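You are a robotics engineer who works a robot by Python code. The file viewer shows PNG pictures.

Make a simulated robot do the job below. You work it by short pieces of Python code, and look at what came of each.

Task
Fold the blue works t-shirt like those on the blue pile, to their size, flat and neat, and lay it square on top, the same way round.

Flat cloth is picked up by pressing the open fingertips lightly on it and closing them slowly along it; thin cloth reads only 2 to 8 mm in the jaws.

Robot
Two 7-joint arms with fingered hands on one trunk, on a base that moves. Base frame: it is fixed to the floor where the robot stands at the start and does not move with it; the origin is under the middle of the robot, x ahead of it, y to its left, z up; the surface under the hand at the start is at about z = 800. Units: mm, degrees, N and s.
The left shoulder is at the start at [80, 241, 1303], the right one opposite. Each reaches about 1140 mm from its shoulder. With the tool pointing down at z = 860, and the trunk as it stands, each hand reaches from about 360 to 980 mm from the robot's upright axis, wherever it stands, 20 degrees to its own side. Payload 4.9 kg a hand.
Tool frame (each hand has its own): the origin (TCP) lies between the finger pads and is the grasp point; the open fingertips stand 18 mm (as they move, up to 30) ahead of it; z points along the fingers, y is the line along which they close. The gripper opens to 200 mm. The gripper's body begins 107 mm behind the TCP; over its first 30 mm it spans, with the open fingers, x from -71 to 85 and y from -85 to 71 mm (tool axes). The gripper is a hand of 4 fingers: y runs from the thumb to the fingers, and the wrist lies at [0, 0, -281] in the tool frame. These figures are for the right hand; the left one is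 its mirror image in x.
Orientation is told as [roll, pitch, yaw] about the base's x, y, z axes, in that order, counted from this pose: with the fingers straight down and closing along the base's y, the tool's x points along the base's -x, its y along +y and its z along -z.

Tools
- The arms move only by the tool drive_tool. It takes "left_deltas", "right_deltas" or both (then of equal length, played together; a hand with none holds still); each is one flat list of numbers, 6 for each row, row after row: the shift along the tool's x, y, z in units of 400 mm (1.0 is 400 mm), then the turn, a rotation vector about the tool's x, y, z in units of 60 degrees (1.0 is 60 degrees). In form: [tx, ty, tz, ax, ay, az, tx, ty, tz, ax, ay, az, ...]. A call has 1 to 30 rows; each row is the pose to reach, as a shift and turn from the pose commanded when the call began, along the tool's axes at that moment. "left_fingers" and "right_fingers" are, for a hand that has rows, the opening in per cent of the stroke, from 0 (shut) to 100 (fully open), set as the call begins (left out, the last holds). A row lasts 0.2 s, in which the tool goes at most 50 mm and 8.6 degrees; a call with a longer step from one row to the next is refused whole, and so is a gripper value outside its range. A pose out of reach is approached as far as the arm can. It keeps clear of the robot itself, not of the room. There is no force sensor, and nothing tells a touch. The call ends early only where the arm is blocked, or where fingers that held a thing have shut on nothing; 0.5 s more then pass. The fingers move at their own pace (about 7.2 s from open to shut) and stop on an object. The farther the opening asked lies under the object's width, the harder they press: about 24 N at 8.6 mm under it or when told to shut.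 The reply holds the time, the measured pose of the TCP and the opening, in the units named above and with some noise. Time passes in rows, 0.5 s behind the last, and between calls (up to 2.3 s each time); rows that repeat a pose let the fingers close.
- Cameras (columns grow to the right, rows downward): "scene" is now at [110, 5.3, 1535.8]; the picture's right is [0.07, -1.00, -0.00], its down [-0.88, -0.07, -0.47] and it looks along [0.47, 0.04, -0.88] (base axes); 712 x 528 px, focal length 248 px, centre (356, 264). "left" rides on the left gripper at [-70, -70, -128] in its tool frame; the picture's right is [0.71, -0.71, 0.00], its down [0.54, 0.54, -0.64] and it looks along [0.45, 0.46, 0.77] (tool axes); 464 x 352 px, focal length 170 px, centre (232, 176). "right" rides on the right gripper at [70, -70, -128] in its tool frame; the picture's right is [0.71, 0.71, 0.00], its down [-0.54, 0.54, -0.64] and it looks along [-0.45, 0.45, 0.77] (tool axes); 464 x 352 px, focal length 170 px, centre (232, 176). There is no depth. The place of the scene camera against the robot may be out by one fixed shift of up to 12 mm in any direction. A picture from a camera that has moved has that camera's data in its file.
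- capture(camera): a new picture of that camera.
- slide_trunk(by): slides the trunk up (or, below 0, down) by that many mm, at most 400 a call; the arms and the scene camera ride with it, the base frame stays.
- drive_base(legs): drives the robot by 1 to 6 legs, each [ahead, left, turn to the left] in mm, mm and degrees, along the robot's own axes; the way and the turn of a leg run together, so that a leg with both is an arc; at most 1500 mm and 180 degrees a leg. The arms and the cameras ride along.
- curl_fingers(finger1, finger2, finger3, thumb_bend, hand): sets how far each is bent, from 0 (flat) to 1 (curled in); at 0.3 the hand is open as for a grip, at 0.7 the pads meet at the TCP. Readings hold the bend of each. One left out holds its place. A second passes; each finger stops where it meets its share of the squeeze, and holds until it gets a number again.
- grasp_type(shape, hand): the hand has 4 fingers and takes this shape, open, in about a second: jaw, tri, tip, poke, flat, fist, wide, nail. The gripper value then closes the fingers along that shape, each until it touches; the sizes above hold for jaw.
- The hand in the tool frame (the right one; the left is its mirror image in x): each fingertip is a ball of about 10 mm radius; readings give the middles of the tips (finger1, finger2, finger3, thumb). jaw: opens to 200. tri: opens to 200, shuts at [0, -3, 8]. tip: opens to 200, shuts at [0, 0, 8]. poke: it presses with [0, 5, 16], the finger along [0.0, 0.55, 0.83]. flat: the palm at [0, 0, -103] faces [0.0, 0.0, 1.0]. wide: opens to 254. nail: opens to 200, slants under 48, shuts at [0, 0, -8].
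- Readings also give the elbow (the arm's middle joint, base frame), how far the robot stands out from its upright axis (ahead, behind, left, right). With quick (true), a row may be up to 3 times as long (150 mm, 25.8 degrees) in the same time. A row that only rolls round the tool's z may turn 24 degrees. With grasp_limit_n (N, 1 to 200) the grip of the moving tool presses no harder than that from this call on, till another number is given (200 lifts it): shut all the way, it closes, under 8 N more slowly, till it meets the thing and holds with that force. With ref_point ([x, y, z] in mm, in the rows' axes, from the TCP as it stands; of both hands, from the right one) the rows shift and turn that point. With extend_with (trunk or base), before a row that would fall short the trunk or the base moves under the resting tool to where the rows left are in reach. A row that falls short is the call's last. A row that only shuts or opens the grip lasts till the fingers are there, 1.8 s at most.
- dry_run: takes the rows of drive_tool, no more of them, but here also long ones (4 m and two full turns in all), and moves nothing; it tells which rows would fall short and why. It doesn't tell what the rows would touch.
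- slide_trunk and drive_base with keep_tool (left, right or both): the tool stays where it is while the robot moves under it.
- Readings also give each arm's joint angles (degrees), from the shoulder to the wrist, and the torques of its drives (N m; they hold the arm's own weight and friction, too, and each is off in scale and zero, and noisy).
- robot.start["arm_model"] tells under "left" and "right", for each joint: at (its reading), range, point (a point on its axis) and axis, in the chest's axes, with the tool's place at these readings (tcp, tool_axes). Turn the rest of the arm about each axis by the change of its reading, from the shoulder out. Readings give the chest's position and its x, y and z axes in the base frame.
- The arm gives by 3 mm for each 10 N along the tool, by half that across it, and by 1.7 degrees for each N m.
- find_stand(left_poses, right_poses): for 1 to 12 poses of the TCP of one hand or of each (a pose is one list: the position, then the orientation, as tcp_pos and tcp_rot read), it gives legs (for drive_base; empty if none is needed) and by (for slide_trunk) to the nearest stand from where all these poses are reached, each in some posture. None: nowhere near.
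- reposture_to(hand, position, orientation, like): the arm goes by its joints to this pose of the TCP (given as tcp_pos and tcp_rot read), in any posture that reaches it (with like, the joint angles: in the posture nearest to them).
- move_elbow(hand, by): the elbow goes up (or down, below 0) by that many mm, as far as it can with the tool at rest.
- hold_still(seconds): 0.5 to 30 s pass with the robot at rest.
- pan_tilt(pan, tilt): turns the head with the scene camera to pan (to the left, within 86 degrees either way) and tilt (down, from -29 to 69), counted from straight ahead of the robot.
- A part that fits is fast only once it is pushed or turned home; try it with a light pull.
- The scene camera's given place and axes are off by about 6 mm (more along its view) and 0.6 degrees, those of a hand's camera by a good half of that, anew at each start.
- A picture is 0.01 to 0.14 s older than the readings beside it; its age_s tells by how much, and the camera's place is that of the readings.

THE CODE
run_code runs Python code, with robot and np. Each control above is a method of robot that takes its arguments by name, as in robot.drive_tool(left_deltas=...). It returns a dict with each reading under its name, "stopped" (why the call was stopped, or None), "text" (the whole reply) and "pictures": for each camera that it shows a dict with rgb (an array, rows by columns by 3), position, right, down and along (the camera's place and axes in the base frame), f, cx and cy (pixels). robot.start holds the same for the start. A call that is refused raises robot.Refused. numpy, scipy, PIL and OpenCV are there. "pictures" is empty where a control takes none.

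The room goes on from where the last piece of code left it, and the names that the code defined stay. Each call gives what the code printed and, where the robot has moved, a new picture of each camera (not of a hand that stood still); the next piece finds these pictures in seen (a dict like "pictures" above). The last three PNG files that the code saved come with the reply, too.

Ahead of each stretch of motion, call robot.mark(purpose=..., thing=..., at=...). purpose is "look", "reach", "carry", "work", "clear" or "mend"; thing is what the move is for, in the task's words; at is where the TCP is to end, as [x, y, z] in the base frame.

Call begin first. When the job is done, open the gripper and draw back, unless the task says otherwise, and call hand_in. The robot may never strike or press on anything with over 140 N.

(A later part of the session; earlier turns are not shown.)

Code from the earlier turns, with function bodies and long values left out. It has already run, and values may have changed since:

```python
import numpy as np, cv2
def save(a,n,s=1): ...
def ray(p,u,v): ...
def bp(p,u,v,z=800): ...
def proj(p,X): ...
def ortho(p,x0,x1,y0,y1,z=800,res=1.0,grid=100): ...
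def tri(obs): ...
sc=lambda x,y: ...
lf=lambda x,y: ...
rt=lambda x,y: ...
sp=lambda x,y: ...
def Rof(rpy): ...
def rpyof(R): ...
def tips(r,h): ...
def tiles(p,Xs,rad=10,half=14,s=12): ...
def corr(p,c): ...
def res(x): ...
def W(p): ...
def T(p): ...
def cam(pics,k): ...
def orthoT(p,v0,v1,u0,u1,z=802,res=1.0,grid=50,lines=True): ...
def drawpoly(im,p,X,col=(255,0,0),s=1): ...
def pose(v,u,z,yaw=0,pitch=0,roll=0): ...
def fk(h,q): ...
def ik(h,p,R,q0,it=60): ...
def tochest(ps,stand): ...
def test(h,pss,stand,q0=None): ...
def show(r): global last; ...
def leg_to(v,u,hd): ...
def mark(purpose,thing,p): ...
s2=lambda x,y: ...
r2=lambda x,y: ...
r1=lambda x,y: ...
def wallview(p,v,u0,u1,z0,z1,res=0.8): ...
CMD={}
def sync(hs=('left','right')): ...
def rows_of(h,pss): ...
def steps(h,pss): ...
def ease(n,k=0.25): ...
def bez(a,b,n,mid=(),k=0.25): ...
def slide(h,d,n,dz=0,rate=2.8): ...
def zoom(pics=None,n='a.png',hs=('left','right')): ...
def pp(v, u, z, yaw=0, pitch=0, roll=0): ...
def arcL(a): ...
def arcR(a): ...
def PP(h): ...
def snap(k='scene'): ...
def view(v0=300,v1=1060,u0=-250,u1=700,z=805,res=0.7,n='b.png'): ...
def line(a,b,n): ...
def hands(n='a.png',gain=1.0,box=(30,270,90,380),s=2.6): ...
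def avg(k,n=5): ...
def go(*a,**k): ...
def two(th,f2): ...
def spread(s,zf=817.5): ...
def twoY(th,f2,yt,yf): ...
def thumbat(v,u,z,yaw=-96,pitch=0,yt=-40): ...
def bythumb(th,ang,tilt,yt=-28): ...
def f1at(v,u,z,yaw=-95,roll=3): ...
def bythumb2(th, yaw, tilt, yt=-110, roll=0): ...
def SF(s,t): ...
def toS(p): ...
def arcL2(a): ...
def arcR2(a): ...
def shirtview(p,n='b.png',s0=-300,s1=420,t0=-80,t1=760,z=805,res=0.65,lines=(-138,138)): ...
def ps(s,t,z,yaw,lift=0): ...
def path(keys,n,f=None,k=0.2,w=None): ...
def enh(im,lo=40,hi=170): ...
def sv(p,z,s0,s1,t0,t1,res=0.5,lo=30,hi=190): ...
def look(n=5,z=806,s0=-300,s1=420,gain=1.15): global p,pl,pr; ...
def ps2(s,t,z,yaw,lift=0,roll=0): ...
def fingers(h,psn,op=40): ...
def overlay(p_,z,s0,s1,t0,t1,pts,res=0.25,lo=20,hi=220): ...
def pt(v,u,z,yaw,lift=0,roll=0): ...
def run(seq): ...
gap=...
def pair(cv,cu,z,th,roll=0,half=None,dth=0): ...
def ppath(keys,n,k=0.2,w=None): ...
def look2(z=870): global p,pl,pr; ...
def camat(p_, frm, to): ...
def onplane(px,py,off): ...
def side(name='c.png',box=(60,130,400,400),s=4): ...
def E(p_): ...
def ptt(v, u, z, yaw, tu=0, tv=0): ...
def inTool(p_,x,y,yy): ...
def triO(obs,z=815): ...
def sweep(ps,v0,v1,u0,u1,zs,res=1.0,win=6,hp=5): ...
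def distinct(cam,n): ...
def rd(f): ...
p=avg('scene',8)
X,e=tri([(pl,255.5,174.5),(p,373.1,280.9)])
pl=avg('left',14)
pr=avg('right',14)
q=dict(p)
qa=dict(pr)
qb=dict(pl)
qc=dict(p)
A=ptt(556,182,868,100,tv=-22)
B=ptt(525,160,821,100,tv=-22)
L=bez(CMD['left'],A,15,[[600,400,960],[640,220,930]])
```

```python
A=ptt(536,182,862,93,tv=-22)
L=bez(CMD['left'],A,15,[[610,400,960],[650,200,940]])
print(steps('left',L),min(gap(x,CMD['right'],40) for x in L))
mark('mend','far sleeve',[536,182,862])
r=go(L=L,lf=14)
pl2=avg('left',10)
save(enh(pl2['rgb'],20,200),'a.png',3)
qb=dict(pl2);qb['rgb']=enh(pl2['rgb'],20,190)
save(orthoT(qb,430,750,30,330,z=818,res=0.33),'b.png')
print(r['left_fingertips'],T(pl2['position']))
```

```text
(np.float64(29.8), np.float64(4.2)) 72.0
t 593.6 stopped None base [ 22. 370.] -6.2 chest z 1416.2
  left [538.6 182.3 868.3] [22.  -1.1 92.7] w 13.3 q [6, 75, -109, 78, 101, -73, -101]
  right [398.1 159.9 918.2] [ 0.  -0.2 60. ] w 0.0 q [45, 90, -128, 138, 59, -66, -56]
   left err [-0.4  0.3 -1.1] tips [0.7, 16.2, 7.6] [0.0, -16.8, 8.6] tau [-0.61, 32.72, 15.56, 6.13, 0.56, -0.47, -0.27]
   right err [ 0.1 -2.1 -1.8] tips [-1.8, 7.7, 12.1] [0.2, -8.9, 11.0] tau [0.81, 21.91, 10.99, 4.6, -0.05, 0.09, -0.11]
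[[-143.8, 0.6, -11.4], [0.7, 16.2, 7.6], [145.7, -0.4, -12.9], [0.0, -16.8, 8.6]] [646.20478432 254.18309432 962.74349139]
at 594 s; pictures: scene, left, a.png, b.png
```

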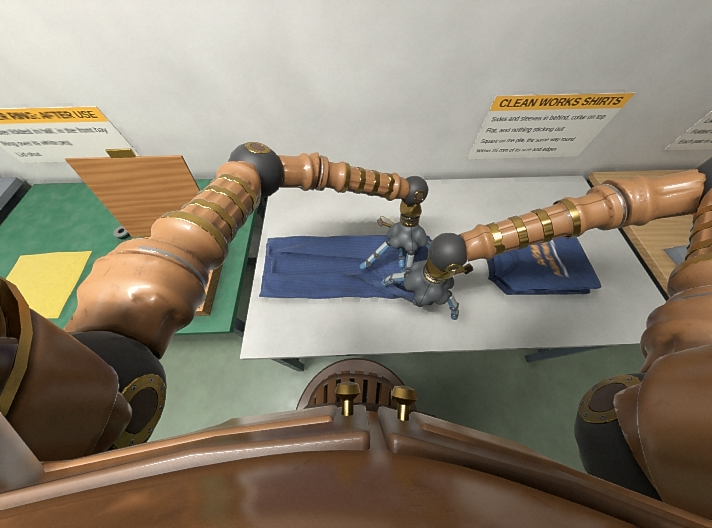

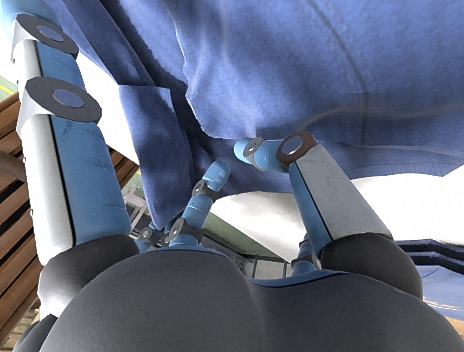

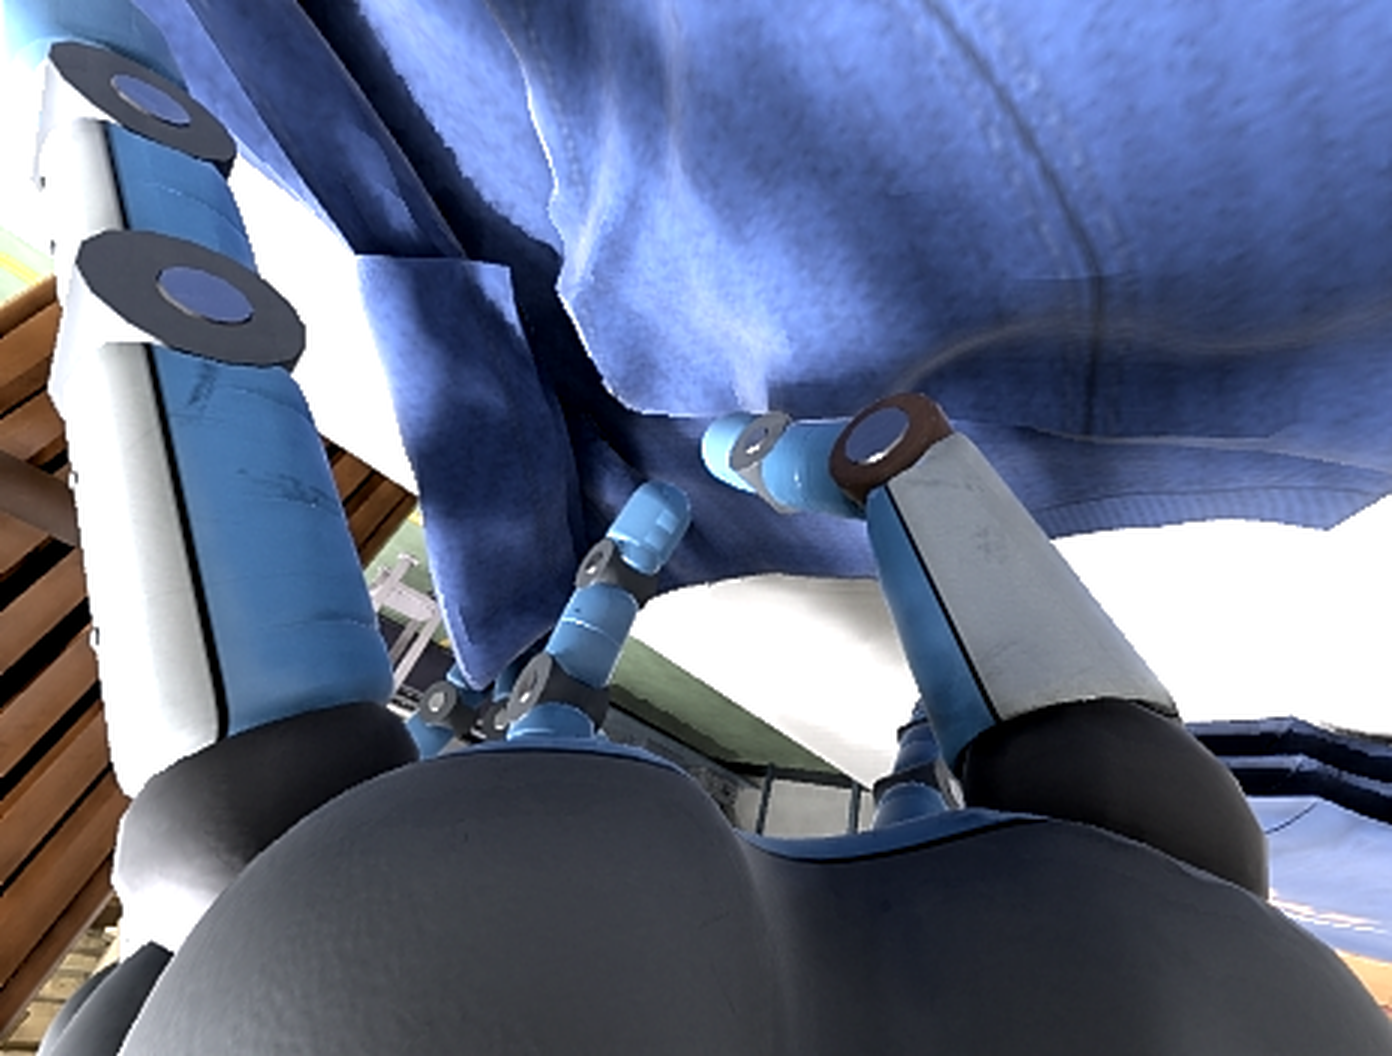

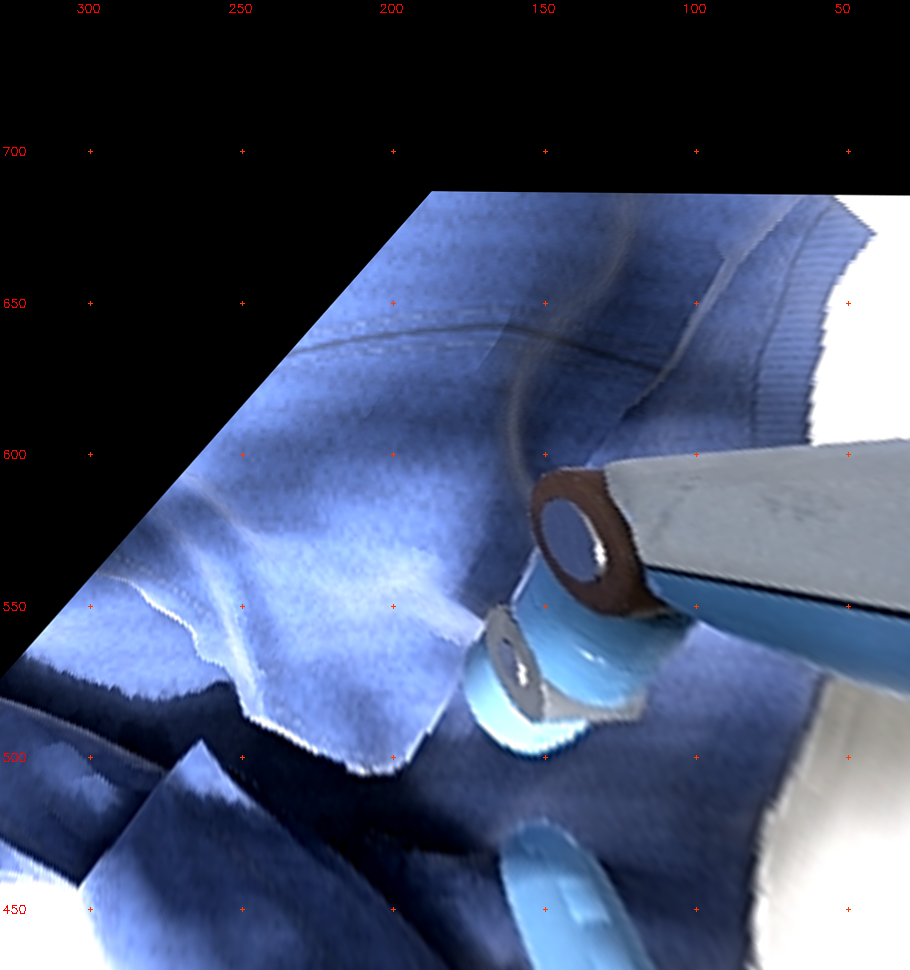

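```python
for pair_ in ([pl2,pl],[pl2,p],[pl2,pr]):
    Z,Cc=sweep(pair_,480,700,60,320,np.arange(798,850,1.0),win=8,hp=7)
    print('    ',np.arange(310,60,-10))
    for v in range(690,480,-10):
        print(v,' '.join('%3d'%(Z[700-v,320-u]-800) if Cc[700-v,320-u]>0.55 else '  .' for u in range(310,60,-10)))
print(triO([(pl2,514,249),(pr,513,249)],z=816))
print(triO([(pl2,495,205),(pr,487,205)],z=816))
```

```text
[310 300 290 280 270 260 250 240 230 220 210 200 190 180 170 160 150 140 130 120 110 100  90  80  70]
690   .   .   .   .   .   .   .   .   .   .   .  19  13   .   .   .   .   .   .   .   .   .   .   .   .
680   .   .   .   .   .   .   .   .   .   .   .   .  16  14   .   .   .   .   .   .   .   .   .   .   .
670   .   .   .   .   .   .   .   .   .   .   .   .  22  16   .   .   .   .   .   .   .   .   .   .   .
660   .   .   .   .   .   .   .   .   .   .   .   .  27   .   .   .   .   .   .   .   .   .   .   .   .
650   .   .   .   .   .   .   .   .   .   .   .   .   .   .   .   .   .   .  29  29   .   .   .   .  23
640   .   .   .   .   .   .   .   .   .   .   .   .   .   .   .   .   .   .   .   .   .   .   .   .   .
630   .   .   .   .   .   .   .   .   .   .   .   .   .   .   .   .   .   .   .   .   .   .   .   .  21
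620   .   .   .   .   .   .   .   .   .   .   .  12   .   .   .   .   .   .   .   .   .   .   .   .  19
610   .   .   .   .   .   .   .   .   .   .  13  13   .   .   .   .   .   .   .   .   .   .   .   .  19
600   .   .   .   .   .   .   .   .   .   .  15  14   .   .   .   .   .   .   .   .   .   .   .   .   .
590   .   .   .   .   .   .   .   .   .   .   .   .   .   .   .   .   .   .   .   .   .   .   .   .   .
580   .   .   .   .   .   .   .   .   .   .   .   .   .   .   .   .   .   .   .   .   .   .   .   .   .
570   .   .   .   .   .   .   .   .   .   .   .   .   .   .   .   .   .   .   .   .   .   .   .   .   .
560   .   .   .   .   .   .   .   .   .   .   .   .   .   .   .   .   .   .   .   .   .   .   .   .   .
550   .   .   .   .   .   6   .   .   .   .   .   .   .   .   .   .   .   .   .   .   .   .   .   .   .
540   .   .   .   .   .   .   .   .   .   .   .   .   .   .   .   .   .   .   .   .   .   .   .   .   .
530   .   .   .   .   .   .   .  27  26   .   .   .   .   .   .   .   .   .   .   .   .   .   .   .   .
520  12  12  11   .   .   .   .   .  26  26   .   .   .   .   .   .   .   .   .   .   .   .   .   .  18
510  14   .   .   .   .   .   .   .   .   .   .   .   .   .   .   .   .   .   .   .  34  28  24  19  18
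500   .   .   .   .   .   .   .   .   .   .   .   .   .   .   .   .   .   .   .  40  38  35  22  21  18
490   .   .   .   .   .   .   .   .   .   .   .   .   .   .   .   .   .   .   .   .   .   .   .   .  20
     [310 300 290 280 270 260 250 240 230 220 210 200 190 180 170 160 150 140 130 120 110 100  90  80  70]
690   .   .   .   .   .   .   .   .   .   .   .   .   .   .   .  19   .   .   .   .   .   .   .   .   .
680   .   .   .   .   .   .   .   .   .   .   .   .   .   .   .   .   .   .   .   .   .   .   .   .   .
670   .   .   .   .   .   .   .   .   .   .   .   .   .   .   .   .   .   .   .   .   .   .   .   .   .
660   .   .   .   .   .   .   .   .   .   .   .   .   .   .   .   .   .   .   .   .   .   .   .   .   .
650   .   .   .   .   .   .   .   .   .   .   .   .   .   .   .   .   .   .   .   .   .   .   .   .   .
640   .   .   .   .   .   .   .   .   .   .   .   .   .   .   .   .   .   .   .   .   .   .   .   .   .
630   .   .   .   .   .   .   .   .   .   .   .   .   .   .   .   .   .   .   .   .   .   .   .   .   .
620   .   .   .   .   .   .   .   .   .   .   .   .   .   .   .   .   .   .   .  17   .   .   .   .   .
610   .   .   .   .   .   .   .   .   .   .   .   .   .   .   .  30   .   .   .  17   .   .   .   .   .
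600   .   .   .   .   .   .   .   .   .   .   .   .   .   .   .   .   .   .   .   .   .   .   .   .   .
590   .   .   .   .   .   .   .   .   .   .   .   .   .   .   .   .   .   .   .   .   .   .   .   .   .
580   .   .   .   .   .   .   .   .  20   .   .   .   .   .   .   .   .   .   .   .   .   .   .   .   .
570   .   .   .   .   .   .   .   .  20   .   .   .   .   .   .   .   .   .   .   .   .   .   .   .   .
560   .   .   .   .   .  15  17  18   .   .   .   .   .   .   .   .   .   .   .   .   .   .   .   .   .
550   .   .   .   .   .   .  17   .   .   .   .   .   .   .   .   .   .   .   .   .   .   .   .   .   .
540   .   .   .   .   .   .   .   .   .   .   .   .   .   .   .   .   .   .   .   .   .   .   .   .   .
530   .   .   .   .   .   .   .   .   .   .   .   .   .   .   .   .   .   .   .   .   .   .   .   .   .
520   .   .   .   .   .   .   .   .   .   .   .   .   .   .   .   .   .   .   .  11   .   .   .   .   .
510   .   .   0   .   .   .   .   .   .   .   .   .   .   .   .   .   .   .   .   .   .   .   .   .   .
500   .  46  46   .   .   .   .   .   .   .   .   .   .   .   .   .   .   .   .   .   .   .   .   .   .
490   .   .   .   .   .   .   .   .   .   .   .   .   .   .   .   .   .   .   2   1   .   .   .   .   .
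     [310 300 290 280 270 260 250 240 230 220 210 200 190 180 170 160 150 140 130 120 110 100  90  80  70]
690   .   .   .   .   .   .   .   .   .   .   .   .   .   .   .   .   .   .   .   .   .   .   .   .   .
680   .   .   .   .   .   .   .   .   .   .   .   .   .   .   .   .   .   .   .   .   .   .   .   .   .
670   .   .   .   .   .   .   .   .   .   .   .   .   .   .   .   .   .   .   .   .   .   .   .   .   .
660   .   .   .   .   .   .   .   .   .   .   .   .   .   .   .   .   .   .   .   .   .   .   .   .   .
650   .   .   .   .   .   .   .   .   .   .   .   .   .   .   .   .   .   .   .   .   .   .   .   .   .
640   .   .   .   .   .   .   .   .   .   .   .   .   .   .   .   .   .   .   .   .   .   .   .   .   .
630   .   .   .   .   .   .   .   .   .   .   .   .   .   .   .   .   .   .   .   .   .   .   .   .   .
620   .   .   .   .   .   .   .   .   .   .   .   .   .   .   .   .   .   .   .  13   .   .   .   .   .
610   .   .   .   .   .   .   .   .   .   .   .   .   .   .   .   .   .   .   .   .  13   .   .   .   .
600   .   .   .   .   .   .   .   .   .   .   .   .   .   .   .   .   .   .   .   .   .   .   .   .   .
590   .   .   .   .   .   .   .   .   .   .   .   .   .   .   .   .   .   .   .   .   .   .   .   .   .
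580   .   .   .   .   .   .   .  29   .   .   .   .   .   .   .   .   .   .   .   .   .   .   .   .   .
570   .   .   .   .   .   .  16  18  18   .   .   .   .   .  17   .   .   .   .   .   .   .   .   .   .
560   .   .   .   .   .  15  16  17  17   .   .   .   .   .   .   .   .   .   .   .   .   .   .   .   .
550   .   .   .   .   .  15  17  17  16   .   .   .   6   .   .   .   .   .   .   .   .   .   .   .   .
540   .   .   .   .   .   .  16  17  16   .   .   .   .   .   .   .   .   .   .   .   .   .   .   .   .
530   .   .   .   .   .   .  16  17  16  13  11   .   .   .   .   .   .   .   .   .   .   .   .   .   .
520  27   .   .   .   .   .  16  17  17  18  13  14  13   .   .   .   .   .   .   .   .   .   .   .   .
510   .  35   .   .   .  25  16  17  17  19  15  14  13   .   .   .   .   .   .   .   .   .   .   .   .
500   .   .   .   .   .  26   .   .   .   .  15  15  14   .   .   .   .   .   .   .   .   .   4   .   .
490   .   .   .   .   .   .   .   .   .   .  15  15  14   .   .   .   6   .  33   .   .   .   4   4   4
(array([513.3, 249.2, 815.5]), [array([-0.3, -0. ]), array([-0.1, -0.1])])
(array([489.1, 205.2, 812.2]), [array([-1.8, -0.2]), array([-0.7, -1.4])])
at 594 s; pictures: none, as the robot has not moved
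```

```python
f=lambda v,u,z: ptt(v,u,z,93,tv=-22)
mark('work','far sleeve',[574,128,826])
L=path([[536,182,862],[570,196,842],[580,188,825.5],[578,160,824.8],[574,132,825],[572,118,845],[590,140,885]],20,f=f,k=0.1)
print(steps('left',L),min(gap(x,CMD['right'],14) for x in L))
r=go(L=L)
pl3=avg('left',8);pr=avg('right',8);p=avg('scene',8)
qb=dict(pl3);qb['rgb']=enh(pl3['rgb'],20,190);qa=dict(pr);qa['rgb']=enh(pr['rgb'],20,170)
save(np.hstack([orthoT(x,430,750,30,330,z=815,res=0.36) for x in (qa,qb)]),'b.png')
save(enh(pl3['rgb'],20,200),'a.png',3)
```

```text
(np.float64(17.0), np.float64(0.0)) 79.0
t 598.5 stopped None base [ 22. 370.] -6.2 chest z 1416.2
  left [593.4 140.2 891.7] [21.8 -1.1 92.8] w 13.3 q [-1, 76, -104, 64, 104, -78, -109]
  right [398.1 159.8 918.2] [ 0.  -0.2 60. ] w 0.0 q [45, 90, -128, 138, 59, -66, -56]
   left err [ 0.4  0.2 -0.7] tips [0.7, 16.2, 7.6] [0.0, -16.8, 8.6] tau [-1.15, 35.86, 15.47, 4.92, 0.74, -0.56, -0.37]
   right err [ 0.1 -2.2 -1.8] tips [-1.8, 7.7, 12.1] [0.2, -8.9, 11.0] tau [1.06, 22.36, 10.73, 4.22, -0.06, 0.06, -0.02]
at 599 s; pictures: scene, left, b.png, a.png
```

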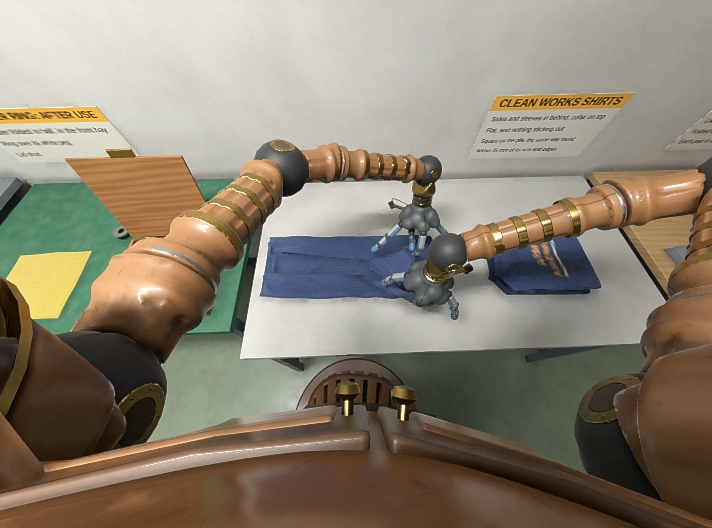

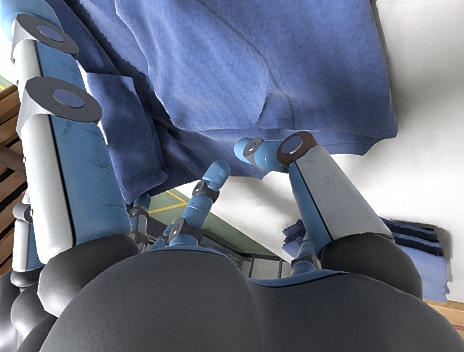

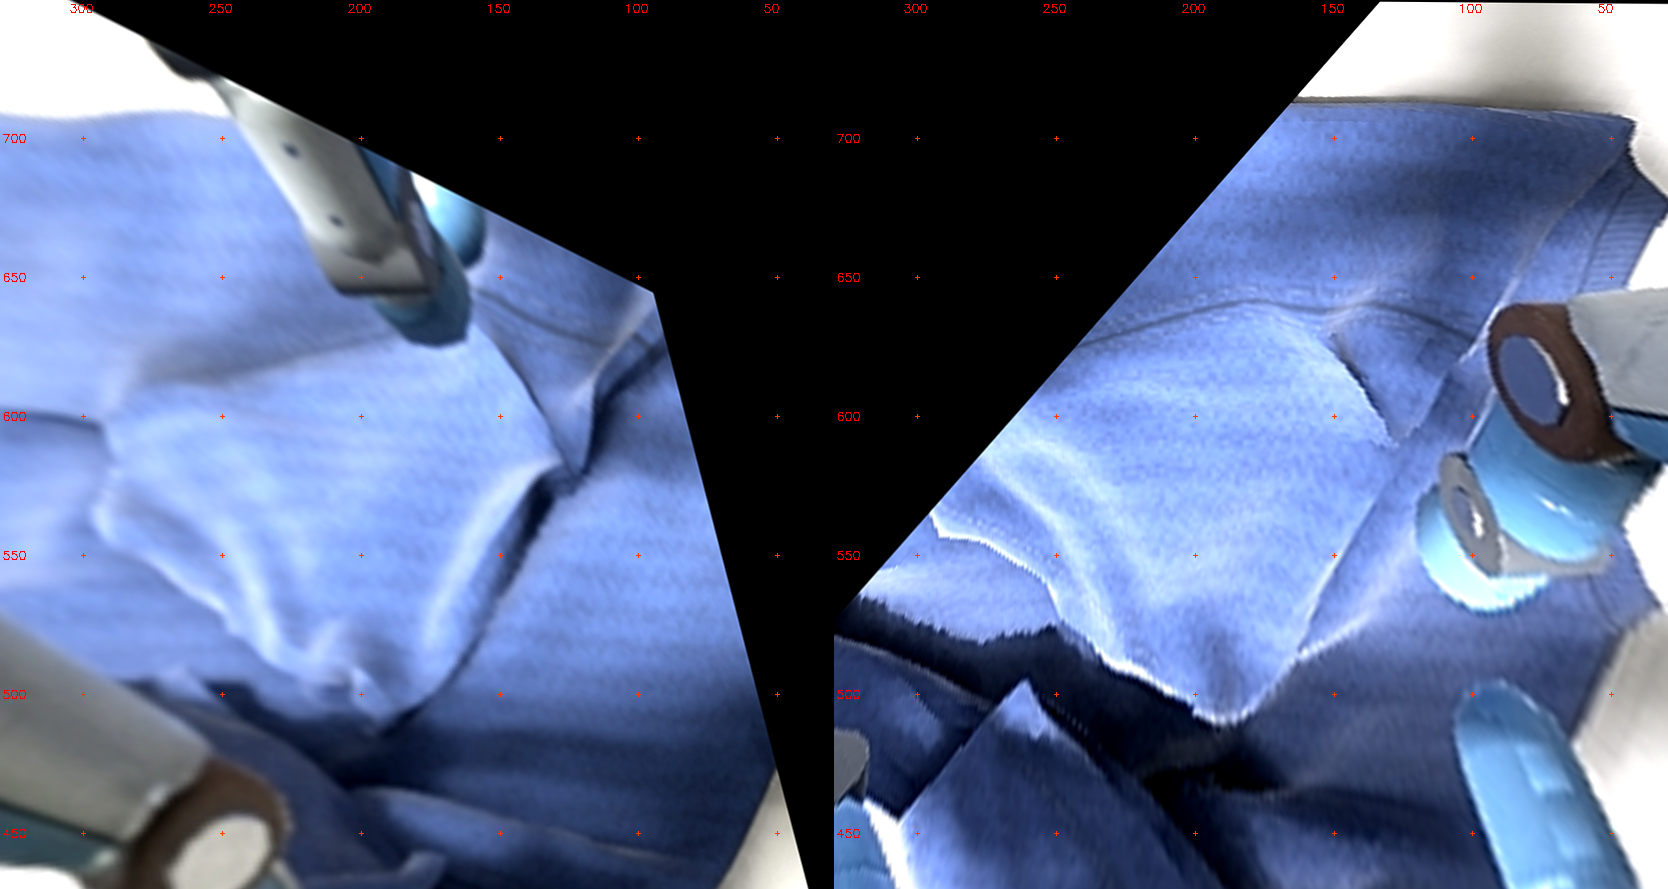

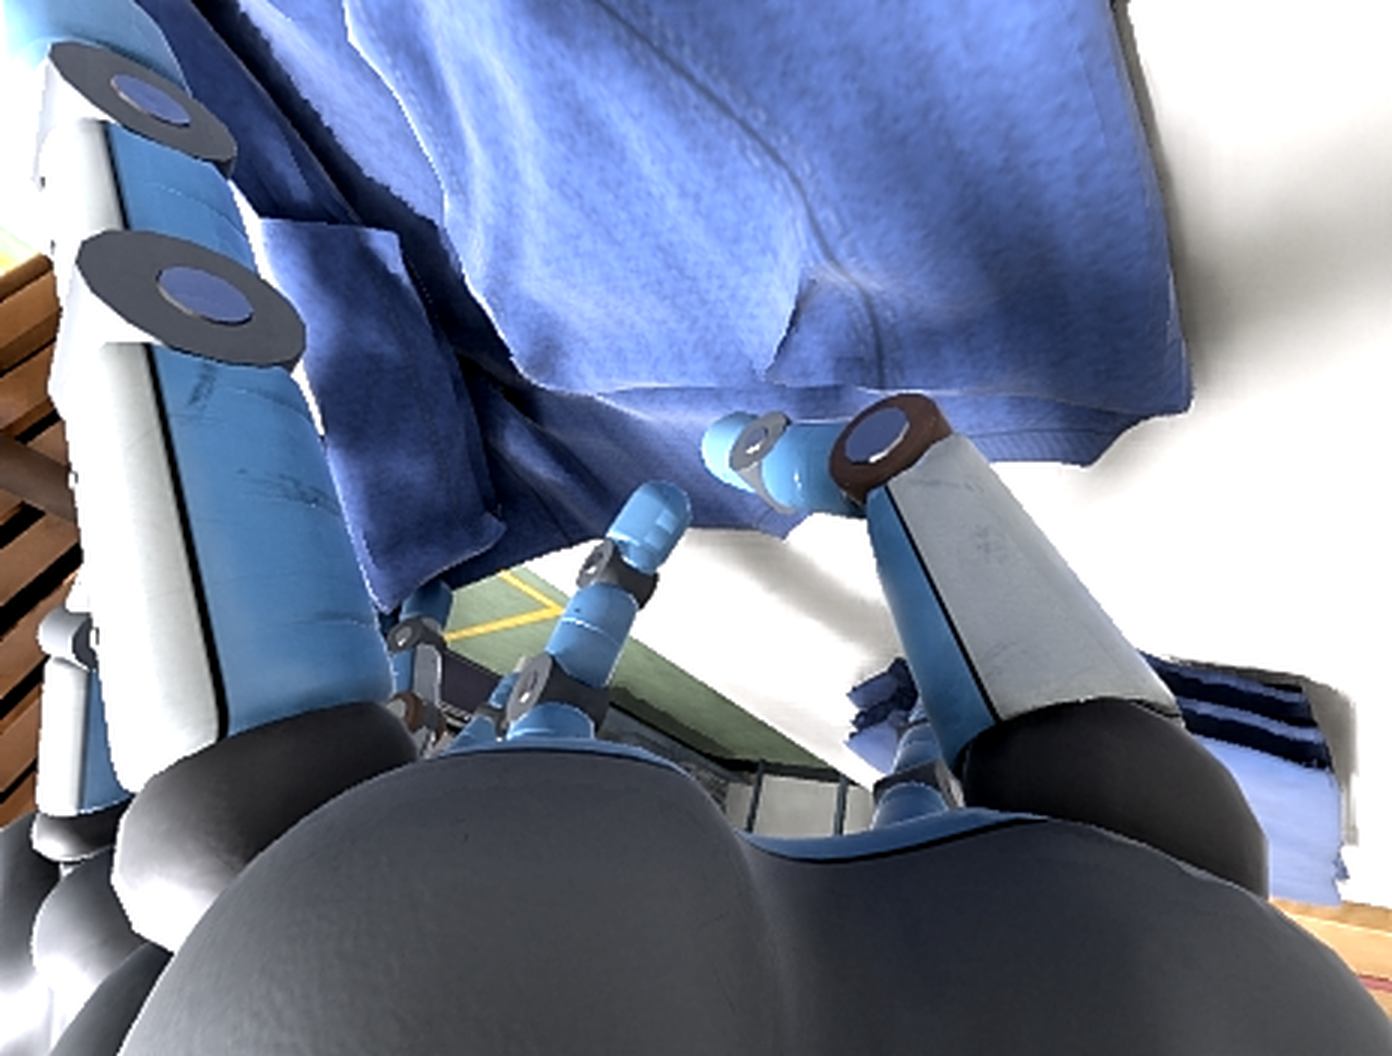

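```python
fr=lambda v,u,z,yaw,tv: ptt(v,u,z,yaw,tv=tv)
n=16
L=bez(CMD['left'],ptt(690,440,950,150),n,[[680,200,960]])
Rr=[CMD['right']]*3+path([[398,162,912,60,0],[440,153,950,70,-2],[490,147,955,80,-5],[528,146,932,88,-8]],n-3,f=fr)
print(steps('left',L),steps('right',Rr),min(gap(a,b,30) for a,b in zip(L,Rr)))
mark('work','near sleeve',[528,146,932])
r=go(L=L,Rr=Rr,lf=34)
pl=avg('left',8);pr=avg('right',6);p=avg('scene',8)
save(enh(pl['rgb'],30,220),'a.png',3)
save(enh(pr['rgb'][0:260,60:360],10,170),'b.png',4)
save(enh(p['rgb'][200:320,330:480],10,170),'c.png',8)
```

```text
(np.float64(26.3), np.float64(4.7)) (np.float64(17.0), np.float64(2.9)) 105.0
t 602.7 stopped None base [ 22. 370.] -6.2 chest z 1418.7
  left [690.1 440.1 958.2] [ -0.2   0.2 149.8] w 34.0 q [35, 92, -115, 102, 86, -65, -47]
  right [528.8 144.9 938.5] [ 7.8  0.3 88.1] w 0.0 q [39, 96, -122, 116, 88, -61, -110]
   left err [0.1 0.1 0.2] tips [-0.3, 26.7, 7.8] [-0.5, -26.4, 7.8] tau [-1.21, 31.73, 15.44, 3.2, 0.06, -0.33, -0.27]
   right err [-0.3 -1.1 -1.4] tips [-1.8, 7.7, 12.1] [0.2, -8.9, 11.0] tau [0.32, 26.91, 13.44, 0.06, 0.21, -0.09, 0.01]
at 603 s; pictures: scene, right, left, a.png, b.png, c.png
```

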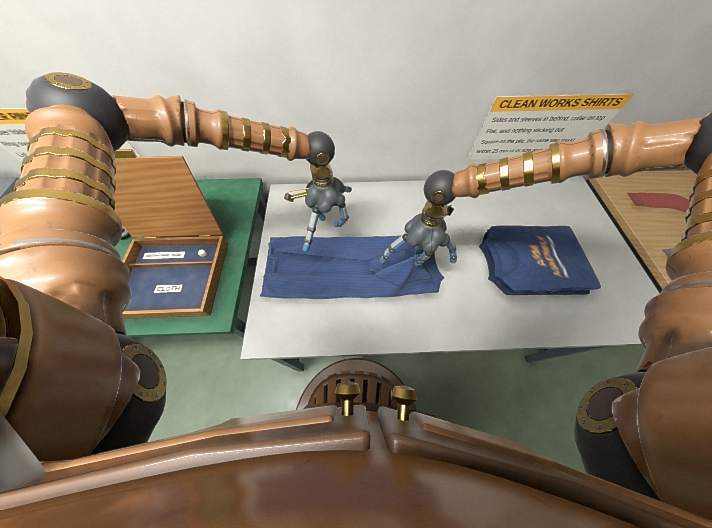

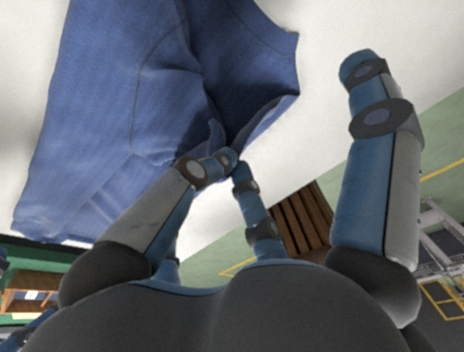

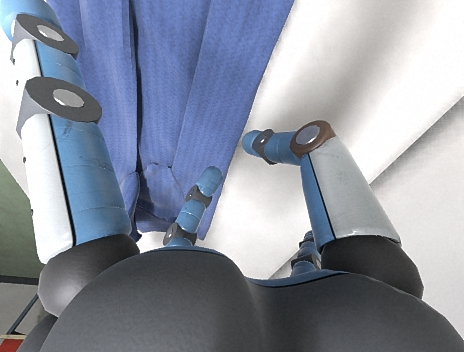

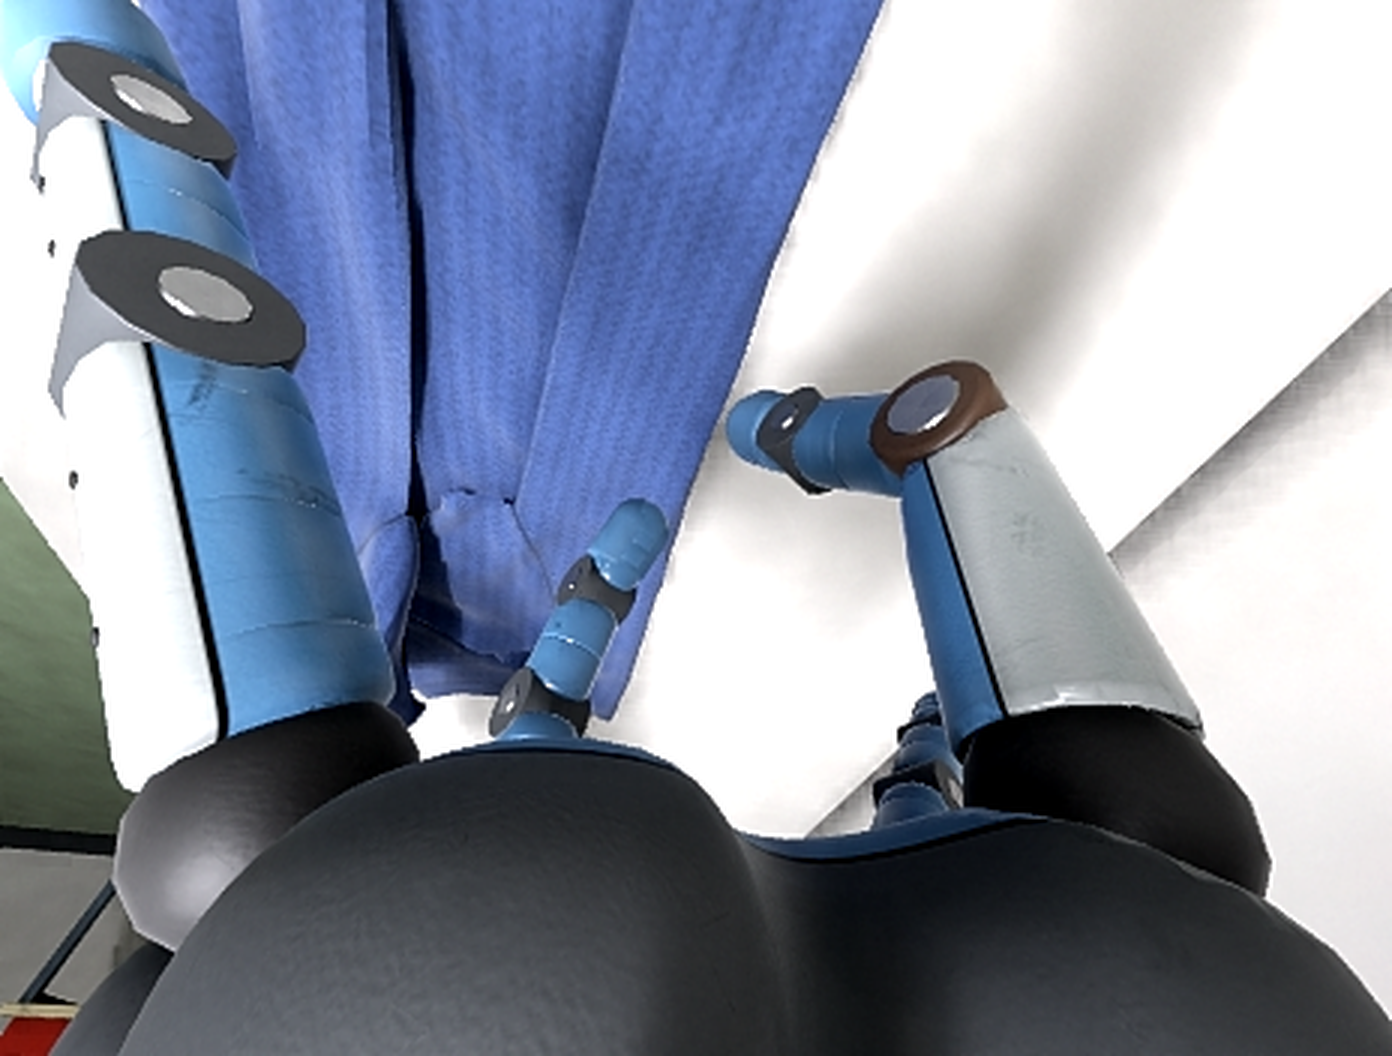

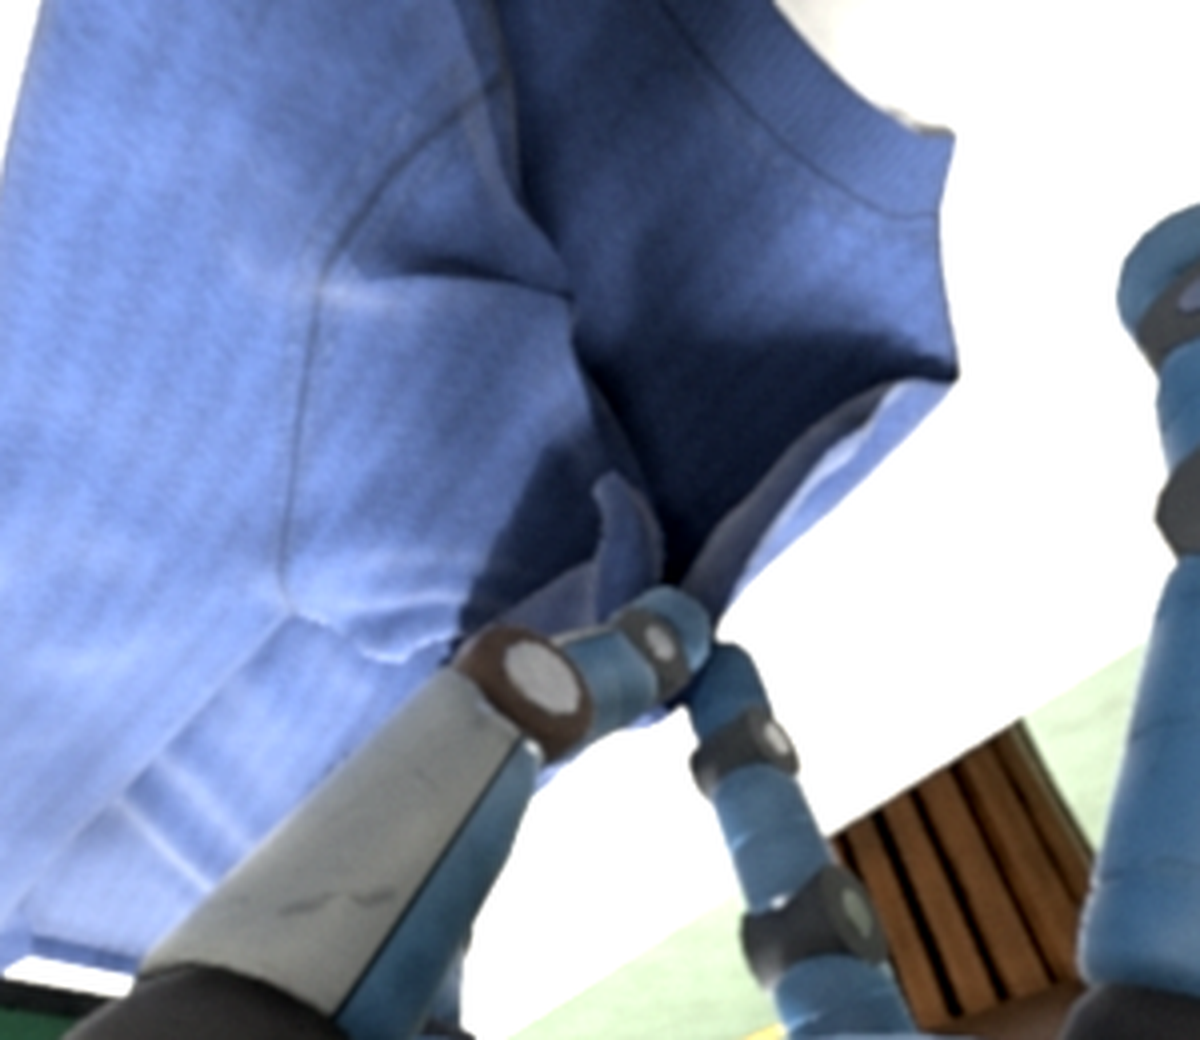

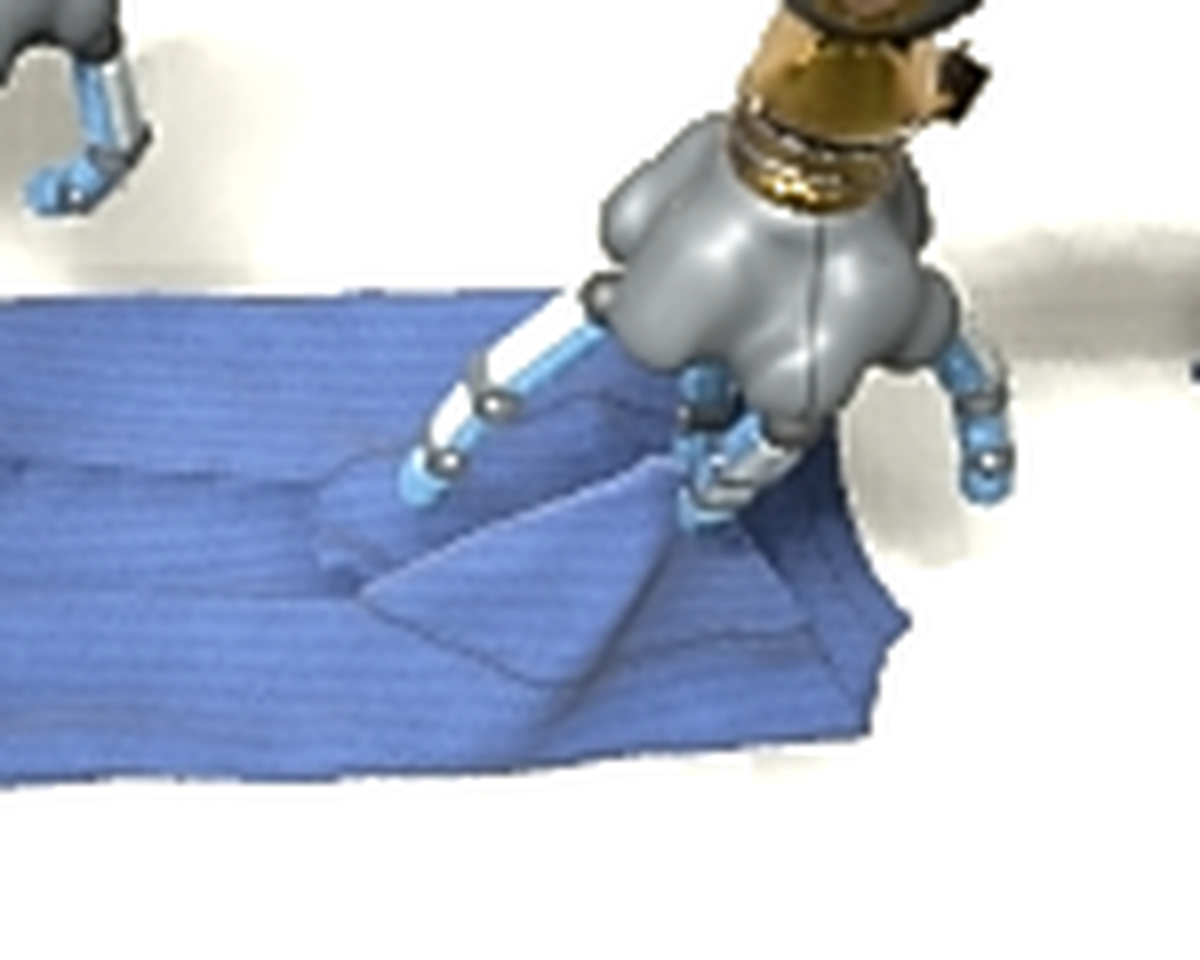

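```python
q=dict(p);q['rgb']=enh(p['rgb'],15,170)
save(orthoT(q,400,780,-20,760,z=805,res=0.5),'a.png')
qa=dict(pr);qa['rgb']=enh(pr['rgb'],20,170)
save(orthoT(qa,420,750,0,330,z=805,res=0.36),'b.png')
def edges(p_,us,z=805,v0=380,v1=800):
    im=orthoT(p_,v0,v1,min(us)-10,max(us)+10,z=z,res=1,grid=0).astype(float)
    m=(im[...,2]-im[...,0])/(im.sum(2)+1)>0.09
    out=[]
    for u in us:
        c=int(max(us)+10-u);idx=np.where(m[:,c-4:c+5].mean(1)>0.5)[0]
        out.append((u,v1-idx.max(),v1-idx.min()) if len(idx) else (u,0,0))
    return np.array(out).T
print(edges(p,list(range(70,701,45))))
```

```text
[[ 70 115 160 205 250 295 340 385 430 475 520 565 610 655 700]
 [466 462 461 457 455 454 456 459 458 456 458 462 464 468 475]
 [636 665 688 717 716 715 718 720 800 718 724 728 728 727 480]]
at 603 s; pictures: a.png, b.png
```

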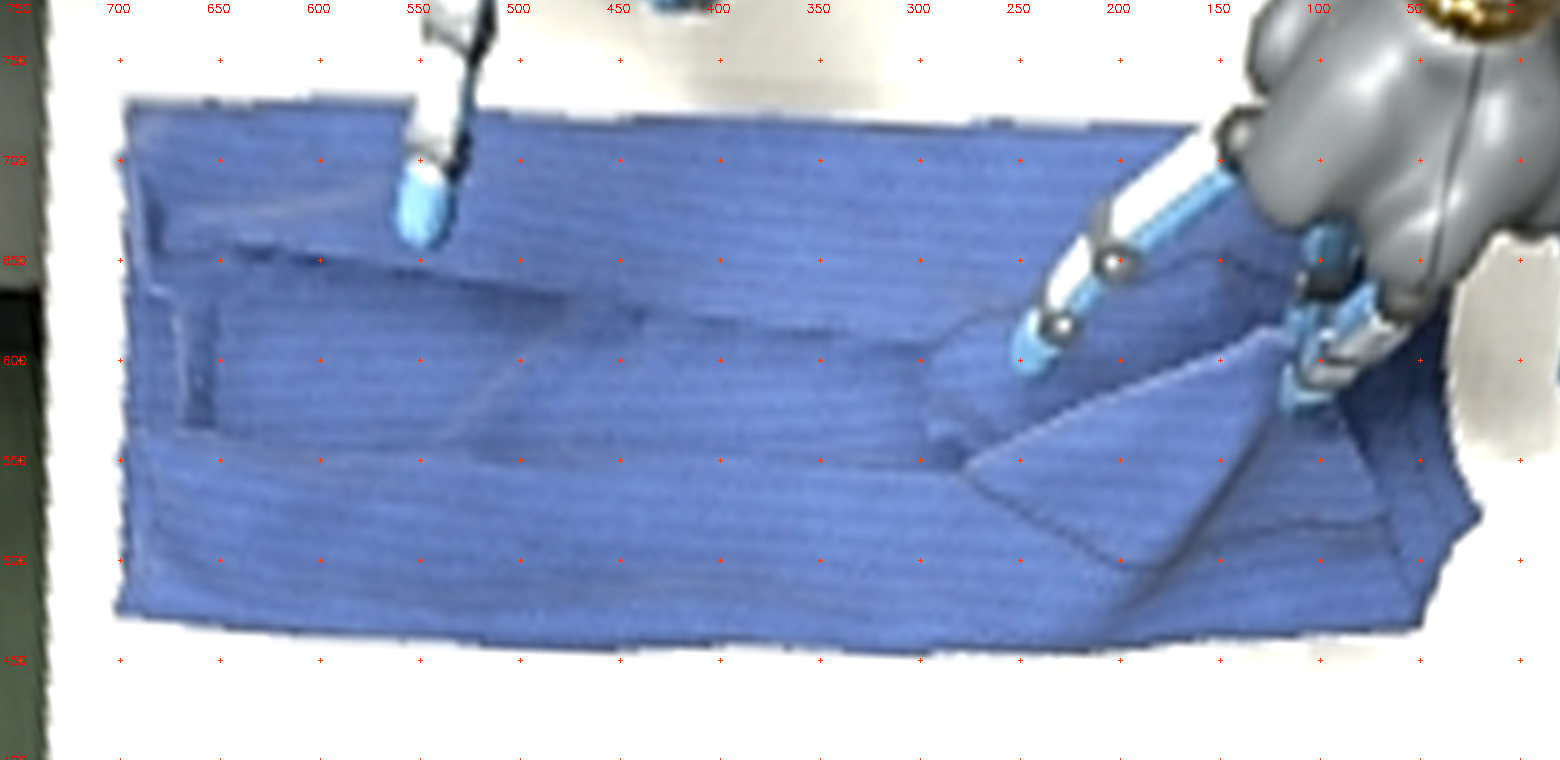

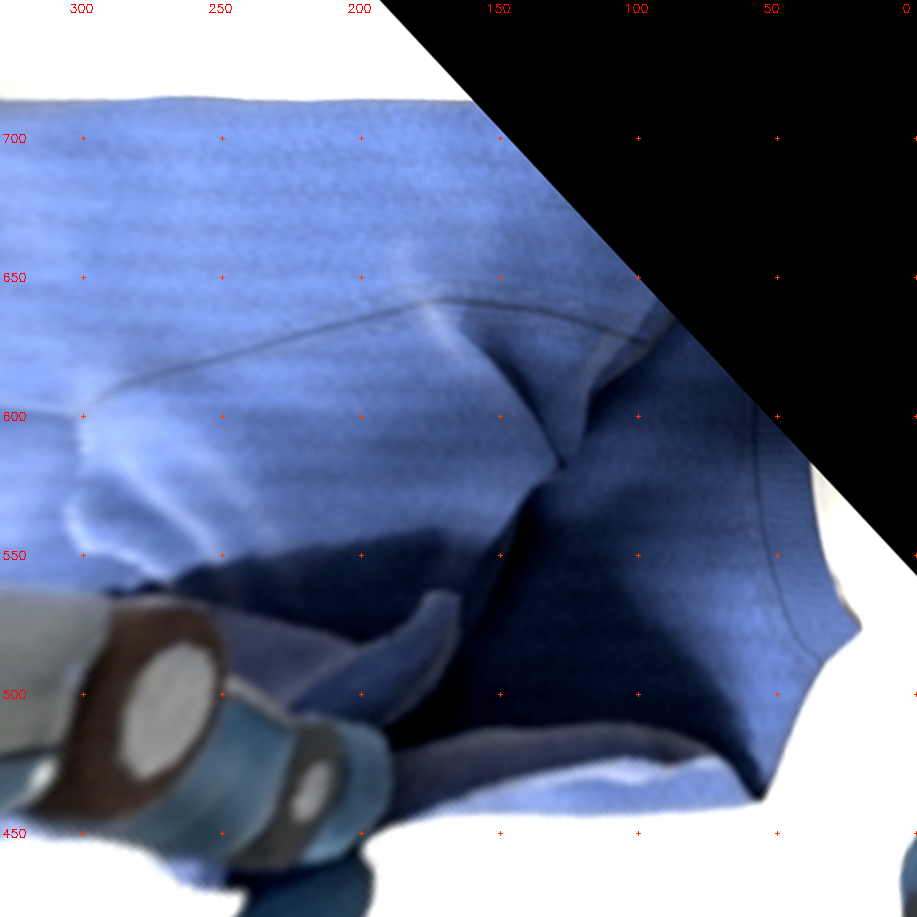

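```python
mark('work','near sleeve',[611,143,833])
Rr=path([[528,146,932,88,-8],[570,146,903,92,-13],[598,145,866,95,-18],[611,143,833,96,-20]],12,f=fr)
r=go(Rr=Rr)
pl=avg('left',6);pr=avg('right',6);p=avg('scene',8)
q=dict(p);q['rgb']=enh(p['rgb'],15,170)
save(orthoT(q,400,780,-20,480,z=808,res=0.4),'a.png')
save(enh(pr['rgb'][0:260,60:400],10,170),'b.png',4)
save(enh(pl['rgb'][140:260,100:240],30,220),'c.png',7)
print(edges(p,list(range(70,701,45))))
```

```text
t 605.8 stopped None base [ 22. 370.] -6.2 chest z 1417.0
  left [690.  440.1 958.2] [-1.000e-01  2.000e-01  1.498e+02] w 34.0 q [35, 93, -115, 102, 87, -64, -47]
  right [613.7 142.  839.1] [19.5 -2.  95.4] w 0.0 q [28, 83, -123, 83, 102, -70, -142]
   left err [0.  0.1 0.2] tips [-0.3, 26.7, 7.8] [-0.5, -26.4, 7.8] tau [0.02, 32.35, 16.86, 3.45, 0.01, -0.49, -0.53]
   right err [ 0.  -1.  -1.4] tips [-1.8, 7.7, 12.1] [0.2, -8.9, 11.0] tau [0.47, 31.97, 13.3, -1.3, 0.23, -0.35, -0.08]
[[ 70 115 160 205 250 295 340 385 430 475 520 565 610 655 700]
 [475 473 473 469 469 466 462 460 458 457 459 462 464 469 474]
 [699 712 716 701 717 715 717 721 800 719 723 729 729 727 553]]
at 606 s; pictures: scene, right, a.png, b.png, c.png
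```

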